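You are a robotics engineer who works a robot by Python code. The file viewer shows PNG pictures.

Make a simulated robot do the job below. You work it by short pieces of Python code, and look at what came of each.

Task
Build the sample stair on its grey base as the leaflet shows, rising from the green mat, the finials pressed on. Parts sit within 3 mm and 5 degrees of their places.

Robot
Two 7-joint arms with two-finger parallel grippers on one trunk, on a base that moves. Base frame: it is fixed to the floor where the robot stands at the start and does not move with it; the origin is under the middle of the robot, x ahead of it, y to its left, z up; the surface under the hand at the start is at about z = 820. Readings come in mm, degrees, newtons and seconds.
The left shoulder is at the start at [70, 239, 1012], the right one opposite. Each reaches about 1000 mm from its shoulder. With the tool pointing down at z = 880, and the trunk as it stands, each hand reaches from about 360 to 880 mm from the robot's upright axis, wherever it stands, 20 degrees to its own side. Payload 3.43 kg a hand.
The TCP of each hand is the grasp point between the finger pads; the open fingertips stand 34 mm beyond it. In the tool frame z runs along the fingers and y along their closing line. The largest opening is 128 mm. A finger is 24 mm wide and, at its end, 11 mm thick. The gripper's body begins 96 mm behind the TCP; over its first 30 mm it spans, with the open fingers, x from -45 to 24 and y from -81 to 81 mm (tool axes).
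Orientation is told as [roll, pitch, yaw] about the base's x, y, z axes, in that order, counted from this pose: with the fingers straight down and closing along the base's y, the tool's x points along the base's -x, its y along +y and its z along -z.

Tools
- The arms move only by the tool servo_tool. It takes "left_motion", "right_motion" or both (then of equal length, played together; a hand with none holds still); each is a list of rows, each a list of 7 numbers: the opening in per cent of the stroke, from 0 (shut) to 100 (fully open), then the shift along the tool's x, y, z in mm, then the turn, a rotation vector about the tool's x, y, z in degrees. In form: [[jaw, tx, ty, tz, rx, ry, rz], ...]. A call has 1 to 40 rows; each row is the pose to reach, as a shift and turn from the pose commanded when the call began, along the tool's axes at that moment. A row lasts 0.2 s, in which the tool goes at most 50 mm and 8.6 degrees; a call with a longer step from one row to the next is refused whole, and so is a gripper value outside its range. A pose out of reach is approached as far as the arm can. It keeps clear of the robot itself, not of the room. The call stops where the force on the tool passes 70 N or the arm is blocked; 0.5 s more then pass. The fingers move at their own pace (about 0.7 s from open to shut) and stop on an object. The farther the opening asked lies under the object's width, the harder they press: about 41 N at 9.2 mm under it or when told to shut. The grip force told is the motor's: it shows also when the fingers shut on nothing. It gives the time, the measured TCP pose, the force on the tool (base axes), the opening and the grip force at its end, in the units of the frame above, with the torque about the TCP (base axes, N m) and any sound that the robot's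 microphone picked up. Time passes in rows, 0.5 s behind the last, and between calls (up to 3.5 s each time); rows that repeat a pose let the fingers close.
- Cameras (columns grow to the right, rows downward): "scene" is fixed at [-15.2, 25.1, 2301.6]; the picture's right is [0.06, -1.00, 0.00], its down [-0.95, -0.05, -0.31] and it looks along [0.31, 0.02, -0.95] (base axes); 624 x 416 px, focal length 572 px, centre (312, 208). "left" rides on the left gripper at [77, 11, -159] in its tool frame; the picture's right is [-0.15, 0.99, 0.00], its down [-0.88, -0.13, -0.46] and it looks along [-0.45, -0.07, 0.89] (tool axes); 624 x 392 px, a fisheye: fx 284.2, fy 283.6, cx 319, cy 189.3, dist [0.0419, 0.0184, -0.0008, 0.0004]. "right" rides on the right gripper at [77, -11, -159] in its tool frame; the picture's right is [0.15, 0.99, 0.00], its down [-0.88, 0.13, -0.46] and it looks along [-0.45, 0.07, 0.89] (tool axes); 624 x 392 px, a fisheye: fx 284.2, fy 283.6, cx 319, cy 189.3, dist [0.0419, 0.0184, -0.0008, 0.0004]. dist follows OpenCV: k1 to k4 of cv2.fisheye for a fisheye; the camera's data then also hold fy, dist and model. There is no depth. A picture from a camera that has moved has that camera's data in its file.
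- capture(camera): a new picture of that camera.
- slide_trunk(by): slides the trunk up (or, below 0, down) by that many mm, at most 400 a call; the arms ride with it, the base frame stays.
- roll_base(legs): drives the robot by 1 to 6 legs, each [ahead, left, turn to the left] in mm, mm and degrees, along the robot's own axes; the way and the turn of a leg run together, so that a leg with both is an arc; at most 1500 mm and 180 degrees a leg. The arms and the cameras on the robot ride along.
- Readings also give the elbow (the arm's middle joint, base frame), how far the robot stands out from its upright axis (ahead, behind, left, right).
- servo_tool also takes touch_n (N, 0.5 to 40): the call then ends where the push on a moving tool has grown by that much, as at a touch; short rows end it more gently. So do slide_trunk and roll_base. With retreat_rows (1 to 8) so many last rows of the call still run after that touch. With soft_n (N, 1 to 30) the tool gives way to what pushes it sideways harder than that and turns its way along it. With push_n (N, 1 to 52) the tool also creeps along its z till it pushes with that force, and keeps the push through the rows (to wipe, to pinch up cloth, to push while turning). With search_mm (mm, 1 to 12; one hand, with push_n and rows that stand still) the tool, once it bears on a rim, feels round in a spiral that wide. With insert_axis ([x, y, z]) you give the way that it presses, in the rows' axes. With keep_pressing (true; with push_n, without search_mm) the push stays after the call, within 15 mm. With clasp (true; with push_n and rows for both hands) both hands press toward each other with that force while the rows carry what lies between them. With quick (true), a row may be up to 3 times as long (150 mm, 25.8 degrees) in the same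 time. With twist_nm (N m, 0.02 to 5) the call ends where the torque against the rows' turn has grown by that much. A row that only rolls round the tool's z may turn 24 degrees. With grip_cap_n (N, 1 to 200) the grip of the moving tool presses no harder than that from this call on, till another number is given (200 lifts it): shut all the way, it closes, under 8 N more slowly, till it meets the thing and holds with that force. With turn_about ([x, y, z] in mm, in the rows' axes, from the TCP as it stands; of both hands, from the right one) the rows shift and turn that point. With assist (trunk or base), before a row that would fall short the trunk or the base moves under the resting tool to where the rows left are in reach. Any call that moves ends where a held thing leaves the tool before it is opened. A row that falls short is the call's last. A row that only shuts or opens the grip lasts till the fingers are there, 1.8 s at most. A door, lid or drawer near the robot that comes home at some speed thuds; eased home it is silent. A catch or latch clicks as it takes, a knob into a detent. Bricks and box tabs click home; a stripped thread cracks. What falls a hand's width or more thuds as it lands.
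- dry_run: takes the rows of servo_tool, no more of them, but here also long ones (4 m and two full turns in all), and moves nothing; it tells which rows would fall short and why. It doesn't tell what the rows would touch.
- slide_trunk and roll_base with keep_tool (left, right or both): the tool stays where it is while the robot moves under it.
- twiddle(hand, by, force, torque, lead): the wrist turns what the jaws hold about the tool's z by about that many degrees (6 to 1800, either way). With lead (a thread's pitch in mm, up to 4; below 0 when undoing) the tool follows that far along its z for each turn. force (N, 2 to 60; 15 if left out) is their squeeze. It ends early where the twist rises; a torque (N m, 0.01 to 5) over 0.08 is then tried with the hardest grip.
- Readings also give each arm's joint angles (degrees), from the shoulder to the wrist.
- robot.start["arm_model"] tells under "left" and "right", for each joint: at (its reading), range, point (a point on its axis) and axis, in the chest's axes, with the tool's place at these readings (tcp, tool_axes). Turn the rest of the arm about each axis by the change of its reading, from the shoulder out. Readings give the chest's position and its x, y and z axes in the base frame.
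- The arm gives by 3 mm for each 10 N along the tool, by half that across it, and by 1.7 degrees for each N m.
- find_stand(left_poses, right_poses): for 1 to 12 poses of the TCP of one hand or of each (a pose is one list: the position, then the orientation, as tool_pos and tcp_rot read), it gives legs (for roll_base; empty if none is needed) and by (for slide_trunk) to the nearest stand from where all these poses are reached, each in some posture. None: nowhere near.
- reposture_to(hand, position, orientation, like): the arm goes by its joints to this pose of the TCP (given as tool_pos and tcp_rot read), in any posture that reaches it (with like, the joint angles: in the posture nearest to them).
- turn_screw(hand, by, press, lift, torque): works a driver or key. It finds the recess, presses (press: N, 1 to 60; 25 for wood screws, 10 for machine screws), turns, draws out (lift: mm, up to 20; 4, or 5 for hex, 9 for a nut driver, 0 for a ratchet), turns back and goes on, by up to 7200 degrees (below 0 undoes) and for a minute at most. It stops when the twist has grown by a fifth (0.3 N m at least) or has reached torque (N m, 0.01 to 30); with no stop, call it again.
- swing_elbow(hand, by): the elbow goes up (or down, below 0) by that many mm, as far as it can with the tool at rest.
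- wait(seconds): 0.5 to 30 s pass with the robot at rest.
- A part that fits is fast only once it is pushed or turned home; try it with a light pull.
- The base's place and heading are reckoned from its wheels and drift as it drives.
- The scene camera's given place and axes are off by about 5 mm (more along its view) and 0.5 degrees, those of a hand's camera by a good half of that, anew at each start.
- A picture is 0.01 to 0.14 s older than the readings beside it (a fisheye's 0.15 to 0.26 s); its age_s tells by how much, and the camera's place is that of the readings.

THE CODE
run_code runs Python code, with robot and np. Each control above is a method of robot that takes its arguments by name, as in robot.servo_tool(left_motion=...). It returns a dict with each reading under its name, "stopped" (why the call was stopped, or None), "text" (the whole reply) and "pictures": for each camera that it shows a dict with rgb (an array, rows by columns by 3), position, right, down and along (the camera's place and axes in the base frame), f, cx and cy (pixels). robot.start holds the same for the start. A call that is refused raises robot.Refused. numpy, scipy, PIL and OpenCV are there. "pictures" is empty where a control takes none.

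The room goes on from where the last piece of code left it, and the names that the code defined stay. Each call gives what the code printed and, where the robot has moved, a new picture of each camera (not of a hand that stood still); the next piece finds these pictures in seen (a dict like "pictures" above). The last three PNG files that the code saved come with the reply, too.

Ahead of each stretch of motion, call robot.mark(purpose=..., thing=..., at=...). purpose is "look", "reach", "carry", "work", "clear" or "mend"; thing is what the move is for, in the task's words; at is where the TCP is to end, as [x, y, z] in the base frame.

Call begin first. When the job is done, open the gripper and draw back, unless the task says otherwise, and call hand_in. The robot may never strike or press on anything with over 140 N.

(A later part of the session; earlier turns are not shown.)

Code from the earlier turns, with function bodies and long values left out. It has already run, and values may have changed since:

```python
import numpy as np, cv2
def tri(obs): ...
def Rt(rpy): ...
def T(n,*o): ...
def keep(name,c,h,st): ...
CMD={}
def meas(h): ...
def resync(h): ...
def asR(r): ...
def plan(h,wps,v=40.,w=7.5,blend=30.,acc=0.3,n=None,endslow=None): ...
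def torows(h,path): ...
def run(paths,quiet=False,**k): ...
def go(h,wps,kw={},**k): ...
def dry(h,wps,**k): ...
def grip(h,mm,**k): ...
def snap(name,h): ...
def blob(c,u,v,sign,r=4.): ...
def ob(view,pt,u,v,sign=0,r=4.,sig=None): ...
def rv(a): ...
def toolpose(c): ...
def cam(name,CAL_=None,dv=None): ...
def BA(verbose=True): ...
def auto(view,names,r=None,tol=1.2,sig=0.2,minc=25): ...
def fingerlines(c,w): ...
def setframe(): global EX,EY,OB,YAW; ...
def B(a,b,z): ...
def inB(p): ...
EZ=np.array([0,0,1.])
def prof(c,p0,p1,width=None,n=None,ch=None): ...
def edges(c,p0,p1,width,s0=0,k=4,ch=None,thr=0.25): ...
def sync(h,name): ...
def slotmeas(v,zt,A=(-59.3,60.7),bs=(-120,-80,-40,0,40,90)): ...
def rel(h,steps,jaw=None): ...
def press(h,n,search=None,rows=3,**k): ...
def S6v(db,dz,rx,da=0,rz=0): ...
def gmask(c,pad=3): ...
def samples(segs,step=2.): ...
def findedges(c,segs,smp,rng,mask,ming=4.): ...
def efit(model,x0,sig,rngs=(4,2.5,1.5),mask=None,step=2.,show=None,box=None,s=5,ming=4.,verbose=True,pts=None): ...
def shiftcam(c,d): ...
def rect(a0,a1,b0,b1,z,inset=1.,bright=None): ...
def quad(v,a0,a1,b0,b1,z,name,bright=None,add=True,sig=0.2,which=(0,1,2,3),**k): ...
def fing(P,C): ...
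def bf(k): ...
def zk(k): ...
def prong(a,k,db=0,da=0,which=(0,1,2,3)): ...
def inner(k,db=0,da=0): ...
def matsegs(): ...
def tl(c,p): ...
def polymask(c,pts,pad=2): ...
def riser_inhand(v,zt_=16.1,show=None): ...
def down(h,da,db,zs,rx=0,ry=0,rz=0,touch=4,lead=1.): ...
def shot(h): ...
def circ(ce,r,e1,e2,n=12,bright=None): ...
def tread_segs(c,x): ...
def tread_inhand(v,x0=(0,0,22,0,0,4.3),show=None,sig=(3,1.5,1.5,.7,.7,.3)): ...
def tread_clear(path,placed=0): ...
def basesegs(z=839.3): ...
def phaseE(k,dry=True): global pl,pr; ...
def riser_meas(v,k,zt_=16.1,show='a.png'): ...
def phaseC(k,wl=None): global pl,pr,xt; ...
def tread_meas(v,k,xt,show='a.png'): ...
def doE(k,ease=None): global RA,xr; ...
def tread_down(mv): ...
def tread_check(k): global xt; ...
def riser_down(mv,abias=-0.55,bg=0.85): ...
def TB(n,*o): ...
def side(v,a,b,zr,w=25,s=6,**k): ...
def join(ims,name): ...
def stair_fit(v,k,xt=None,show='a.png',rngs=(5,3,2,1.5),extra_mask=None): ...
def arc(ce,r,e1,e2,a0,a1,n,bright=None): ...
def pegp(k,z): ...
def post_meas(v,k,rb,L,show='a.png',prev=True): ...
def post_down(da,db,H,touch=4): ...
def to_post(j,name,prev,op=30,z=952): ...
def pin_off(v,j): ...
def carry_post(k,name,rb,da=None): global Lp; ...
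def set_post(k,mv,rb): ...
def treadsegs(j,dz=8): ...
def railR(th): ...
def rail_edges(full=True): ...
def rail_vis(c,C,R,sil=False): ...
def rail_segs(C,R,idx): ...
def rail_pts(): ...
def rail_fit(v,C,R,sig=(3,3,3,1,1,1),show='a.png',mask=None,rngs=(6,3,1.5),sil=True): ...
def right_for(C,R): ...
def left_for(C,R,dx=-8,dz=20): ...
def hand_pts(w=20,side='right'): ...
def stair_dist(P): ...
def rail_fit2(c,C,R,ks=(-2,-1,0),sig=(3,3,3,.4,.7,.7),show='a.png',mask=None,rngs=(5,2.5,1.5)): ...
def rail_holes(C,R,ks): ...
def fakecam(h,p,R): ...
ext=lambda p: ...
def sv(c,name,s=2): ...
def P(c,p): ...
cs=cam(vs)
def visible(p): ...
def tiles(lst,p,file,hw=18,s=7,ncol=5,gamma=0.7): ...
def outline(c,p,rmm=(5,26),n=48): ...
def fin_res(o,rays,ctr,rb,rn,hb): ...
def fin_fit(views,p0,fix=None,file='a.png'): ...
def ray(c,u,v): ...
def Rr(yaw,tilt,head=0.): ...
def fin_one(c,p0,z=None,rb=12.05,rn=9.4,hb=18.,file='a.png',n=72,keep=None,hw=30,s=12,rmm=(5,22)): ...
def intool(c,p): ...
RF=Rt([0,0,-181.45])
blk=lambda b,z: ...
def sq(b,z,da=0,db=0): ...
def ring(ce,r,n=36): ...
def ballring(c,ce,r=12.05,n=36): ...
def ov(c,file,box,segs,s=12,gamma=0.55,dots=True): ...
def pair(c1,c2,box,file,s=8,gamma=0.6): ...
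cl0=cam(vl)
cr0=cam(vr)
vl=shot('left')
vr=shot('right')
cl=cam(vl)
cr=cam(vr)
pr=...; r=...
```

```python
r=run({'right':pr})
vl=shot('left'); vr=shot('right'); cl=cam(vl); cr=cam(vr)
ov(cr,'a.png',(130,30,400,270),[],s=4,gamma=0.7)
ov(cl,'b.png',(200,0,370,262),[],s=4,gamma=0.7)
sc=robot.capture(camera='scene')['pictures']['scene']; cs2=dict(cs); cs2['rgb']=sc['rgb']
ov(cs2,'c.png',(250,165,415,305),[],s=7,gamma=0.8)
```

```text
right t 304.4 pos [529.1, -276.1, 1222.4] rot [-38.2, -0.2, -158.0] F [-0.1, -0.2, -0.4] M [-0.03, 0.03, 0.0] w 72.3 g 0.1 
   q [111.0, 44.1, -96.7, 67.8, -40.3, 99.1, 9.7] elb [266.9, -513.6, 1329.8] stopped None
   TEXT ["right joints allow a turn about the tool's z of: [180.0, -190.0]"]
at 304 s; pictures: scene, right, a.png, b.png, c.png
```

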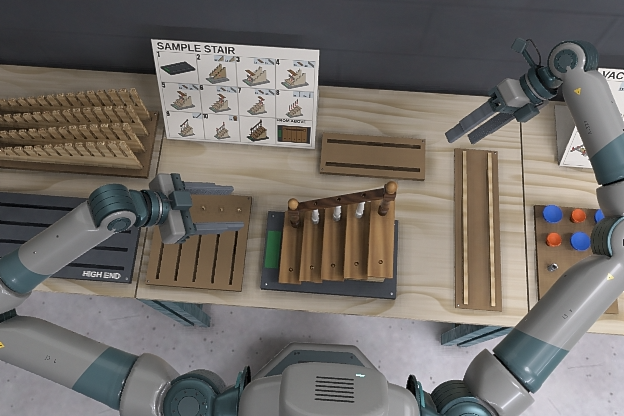

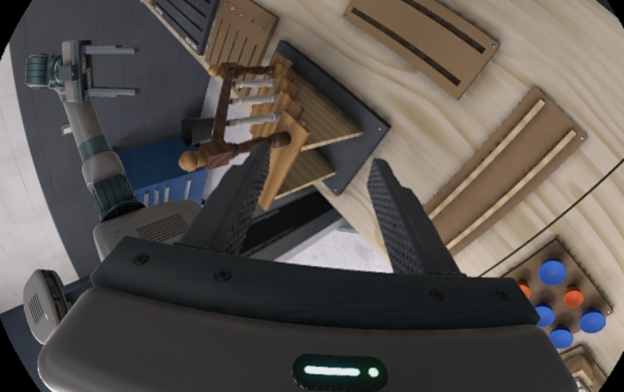

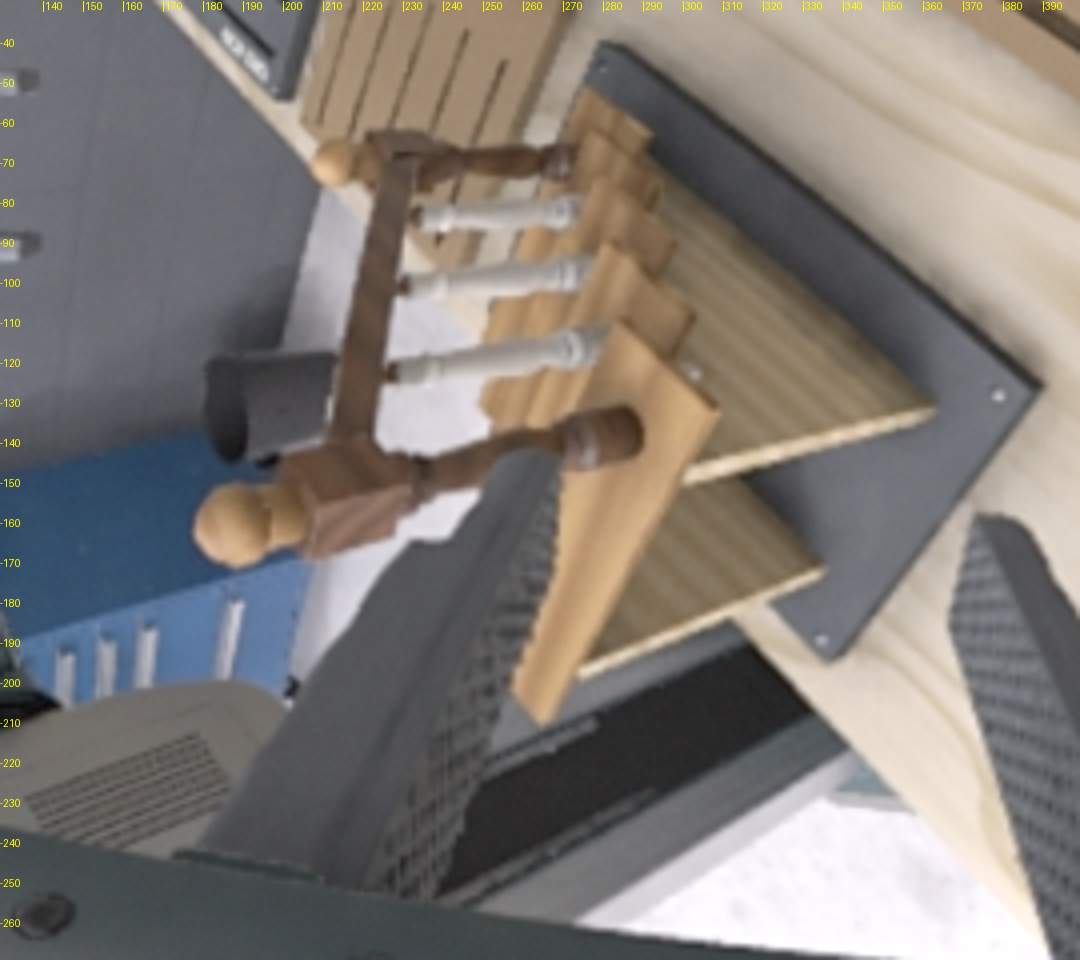

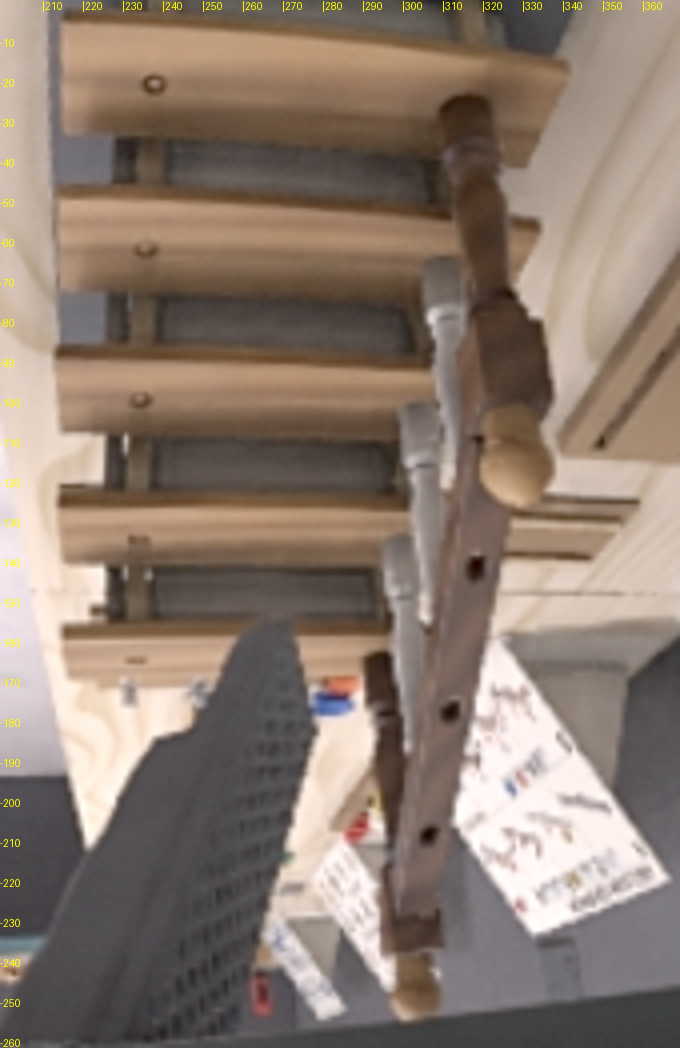

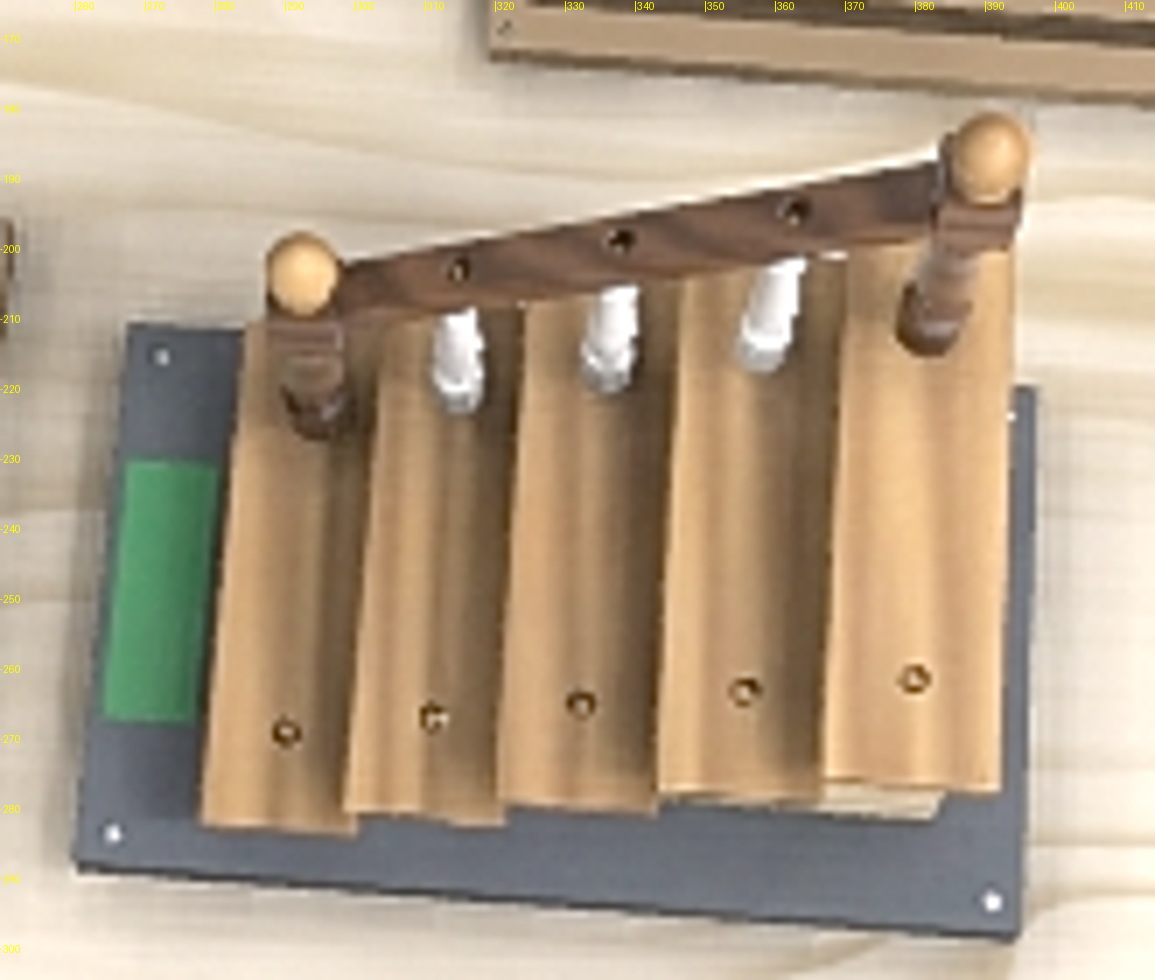

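```python
a=TB if False else None
for nm,obs,nom in [('low',[(cs2,292.3,203.2),(cr,212.6,70.0),(cl,328.4,116.5)],(61,98.85)),('top',[(cs2,390.8,186.2),(cr,187.6,160.8),(cl,303.2,247.8)],(61,-109.15))]:
    p,res_=tri(obs); print(nm,inB(p),res_,nom)
pair(cl0,cl,(290,10,345,135),'a.png',s=8)
segs=[]
for k in range(5):
    zt=878+38*k+8
    segs+=ring(B(61,98.85-52*k,zt),9.5)
for b_,z_ in ((98.85,1032),(-109.15,1184)):
    segs+=sq(b_,z_)+ballring(cr,B(61,b_,z_+19))
ov(cr,'b.png',(170,50,310,180),segs,s=8,gamma=0.7)
segs=[]
for k in range(5):
    zt=878+38*k+8
    segs+=ring(B(61,98.85-52*k,zt),9.5)+ring(B(-61,98.85-52*k,zt),4.5)
for b_,z_ in ((98.85,1032),(-109.15,1184)):
    segs+=ballring(cs2,B(61,b_,z_+19))
ov(cs2,'c.png',(270,170,405,290),segs,s=8,gamma=0.8)
```

```text
low [  60.43  100.18 1054.04] [array([-0.4, -0.3]), array([0.4, 0.7]), array([0.3, 0.2])] (61, 98.85)
top [  60.79 -107.89 1204.07] [array([-0.4,  0.3]), array([ 1.3, -0.2]), array([0.2, 0.9])] (61, -109.15)
at 304 s; pictures: a.png, b.png, c.png
```

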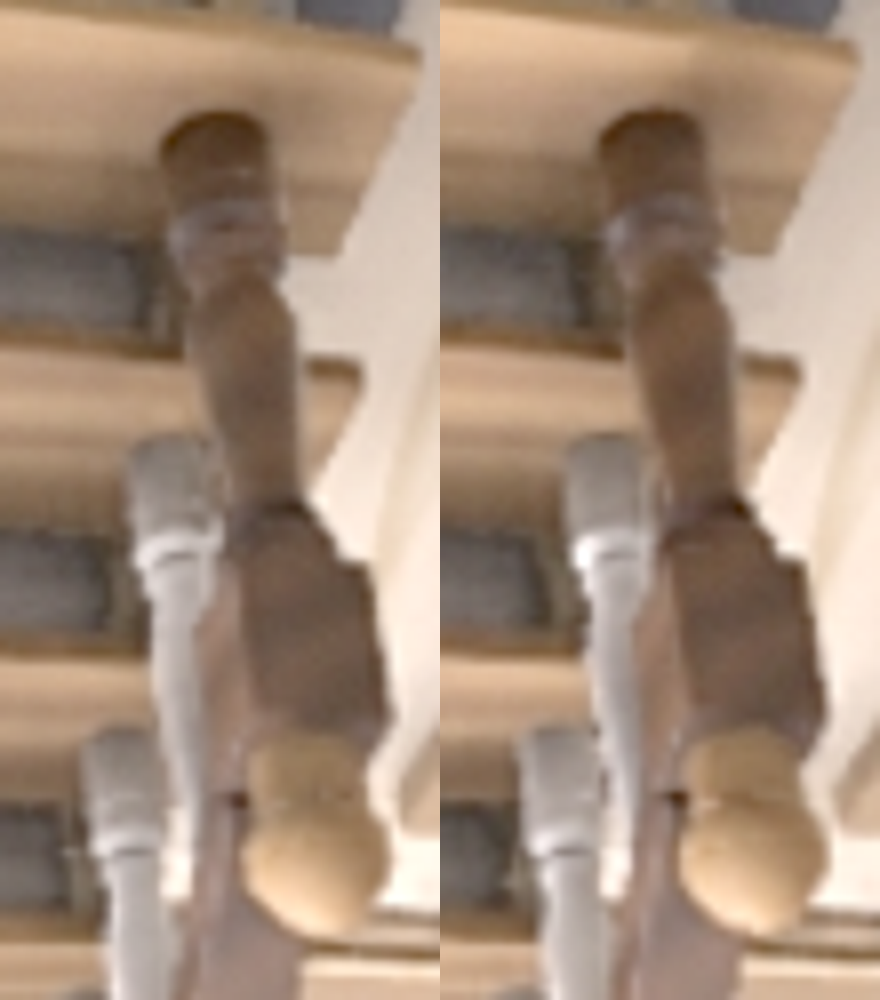

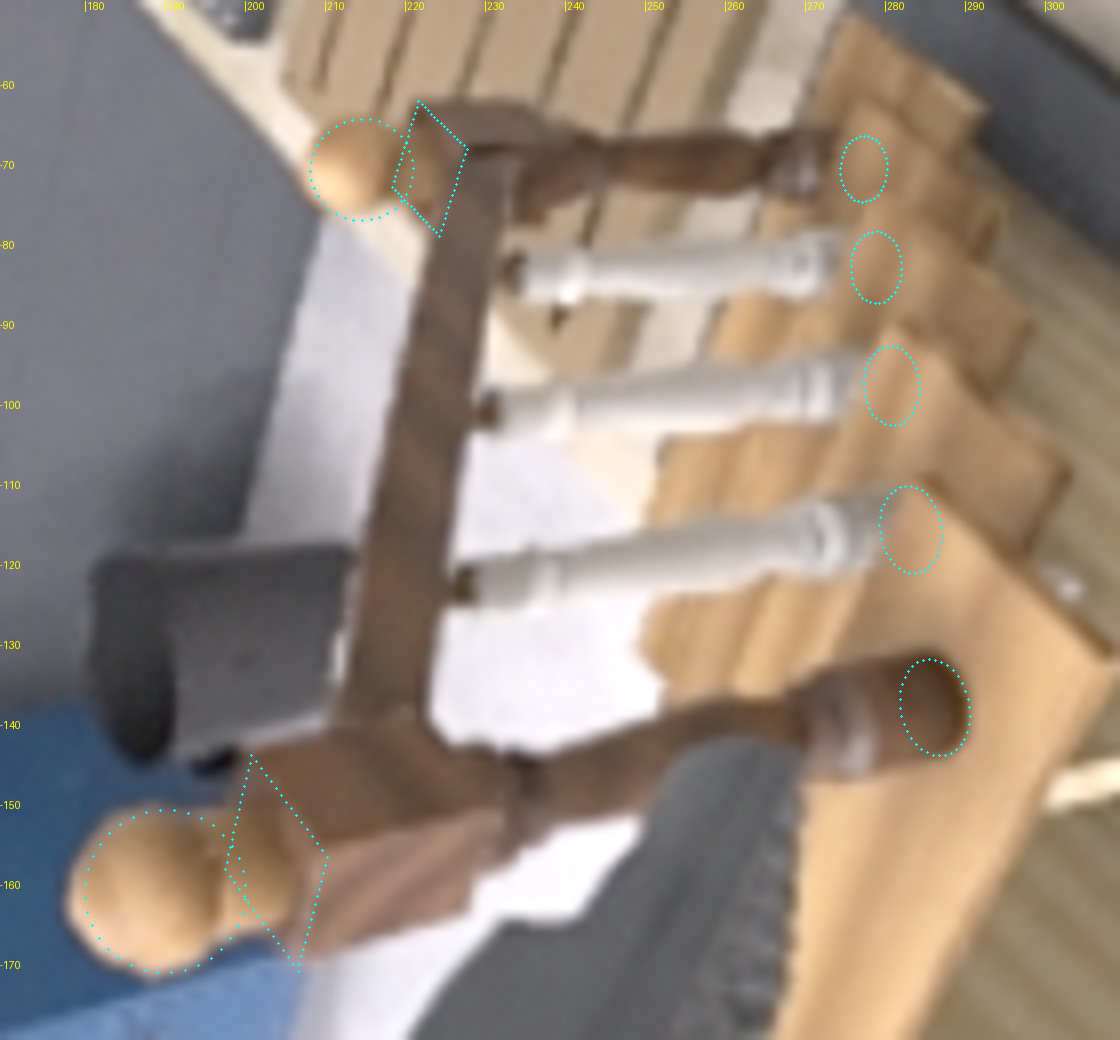

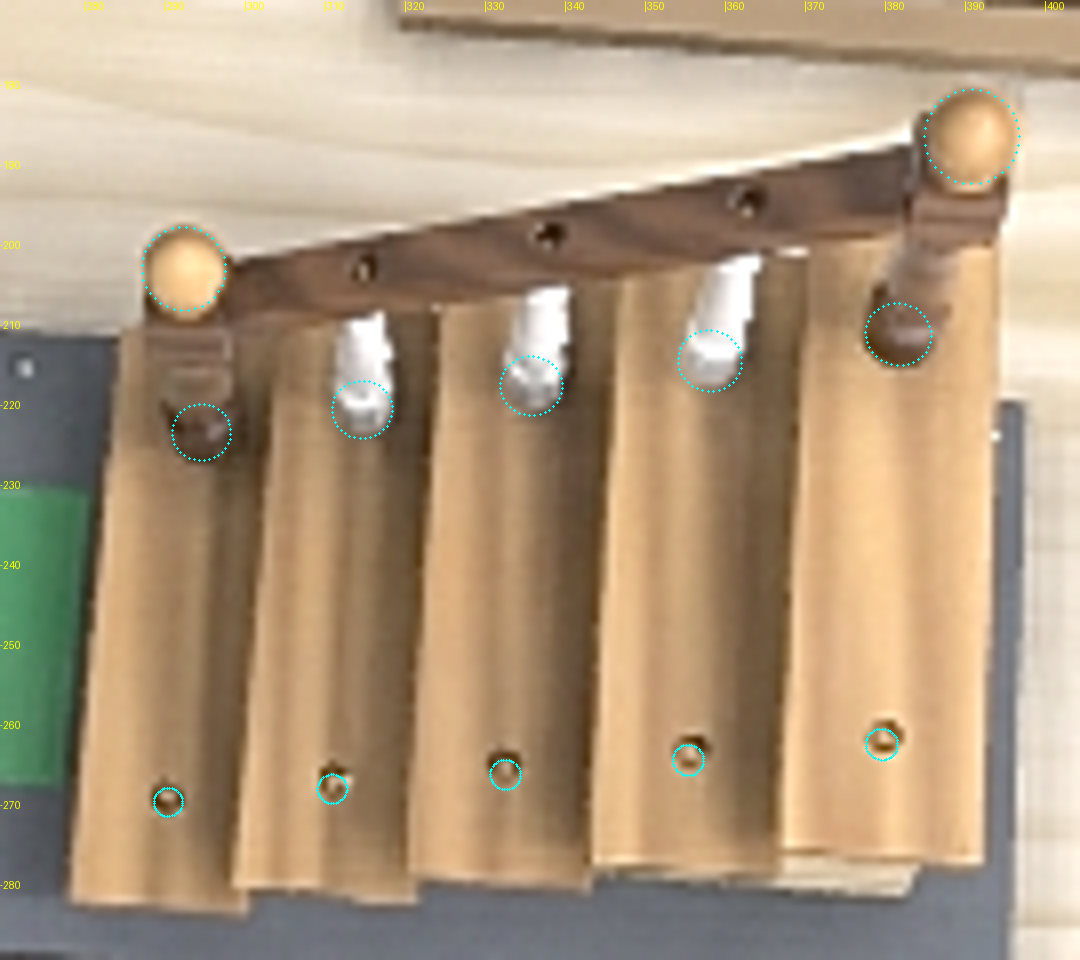

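Request:
hand_in()

```text
Handed in.
```

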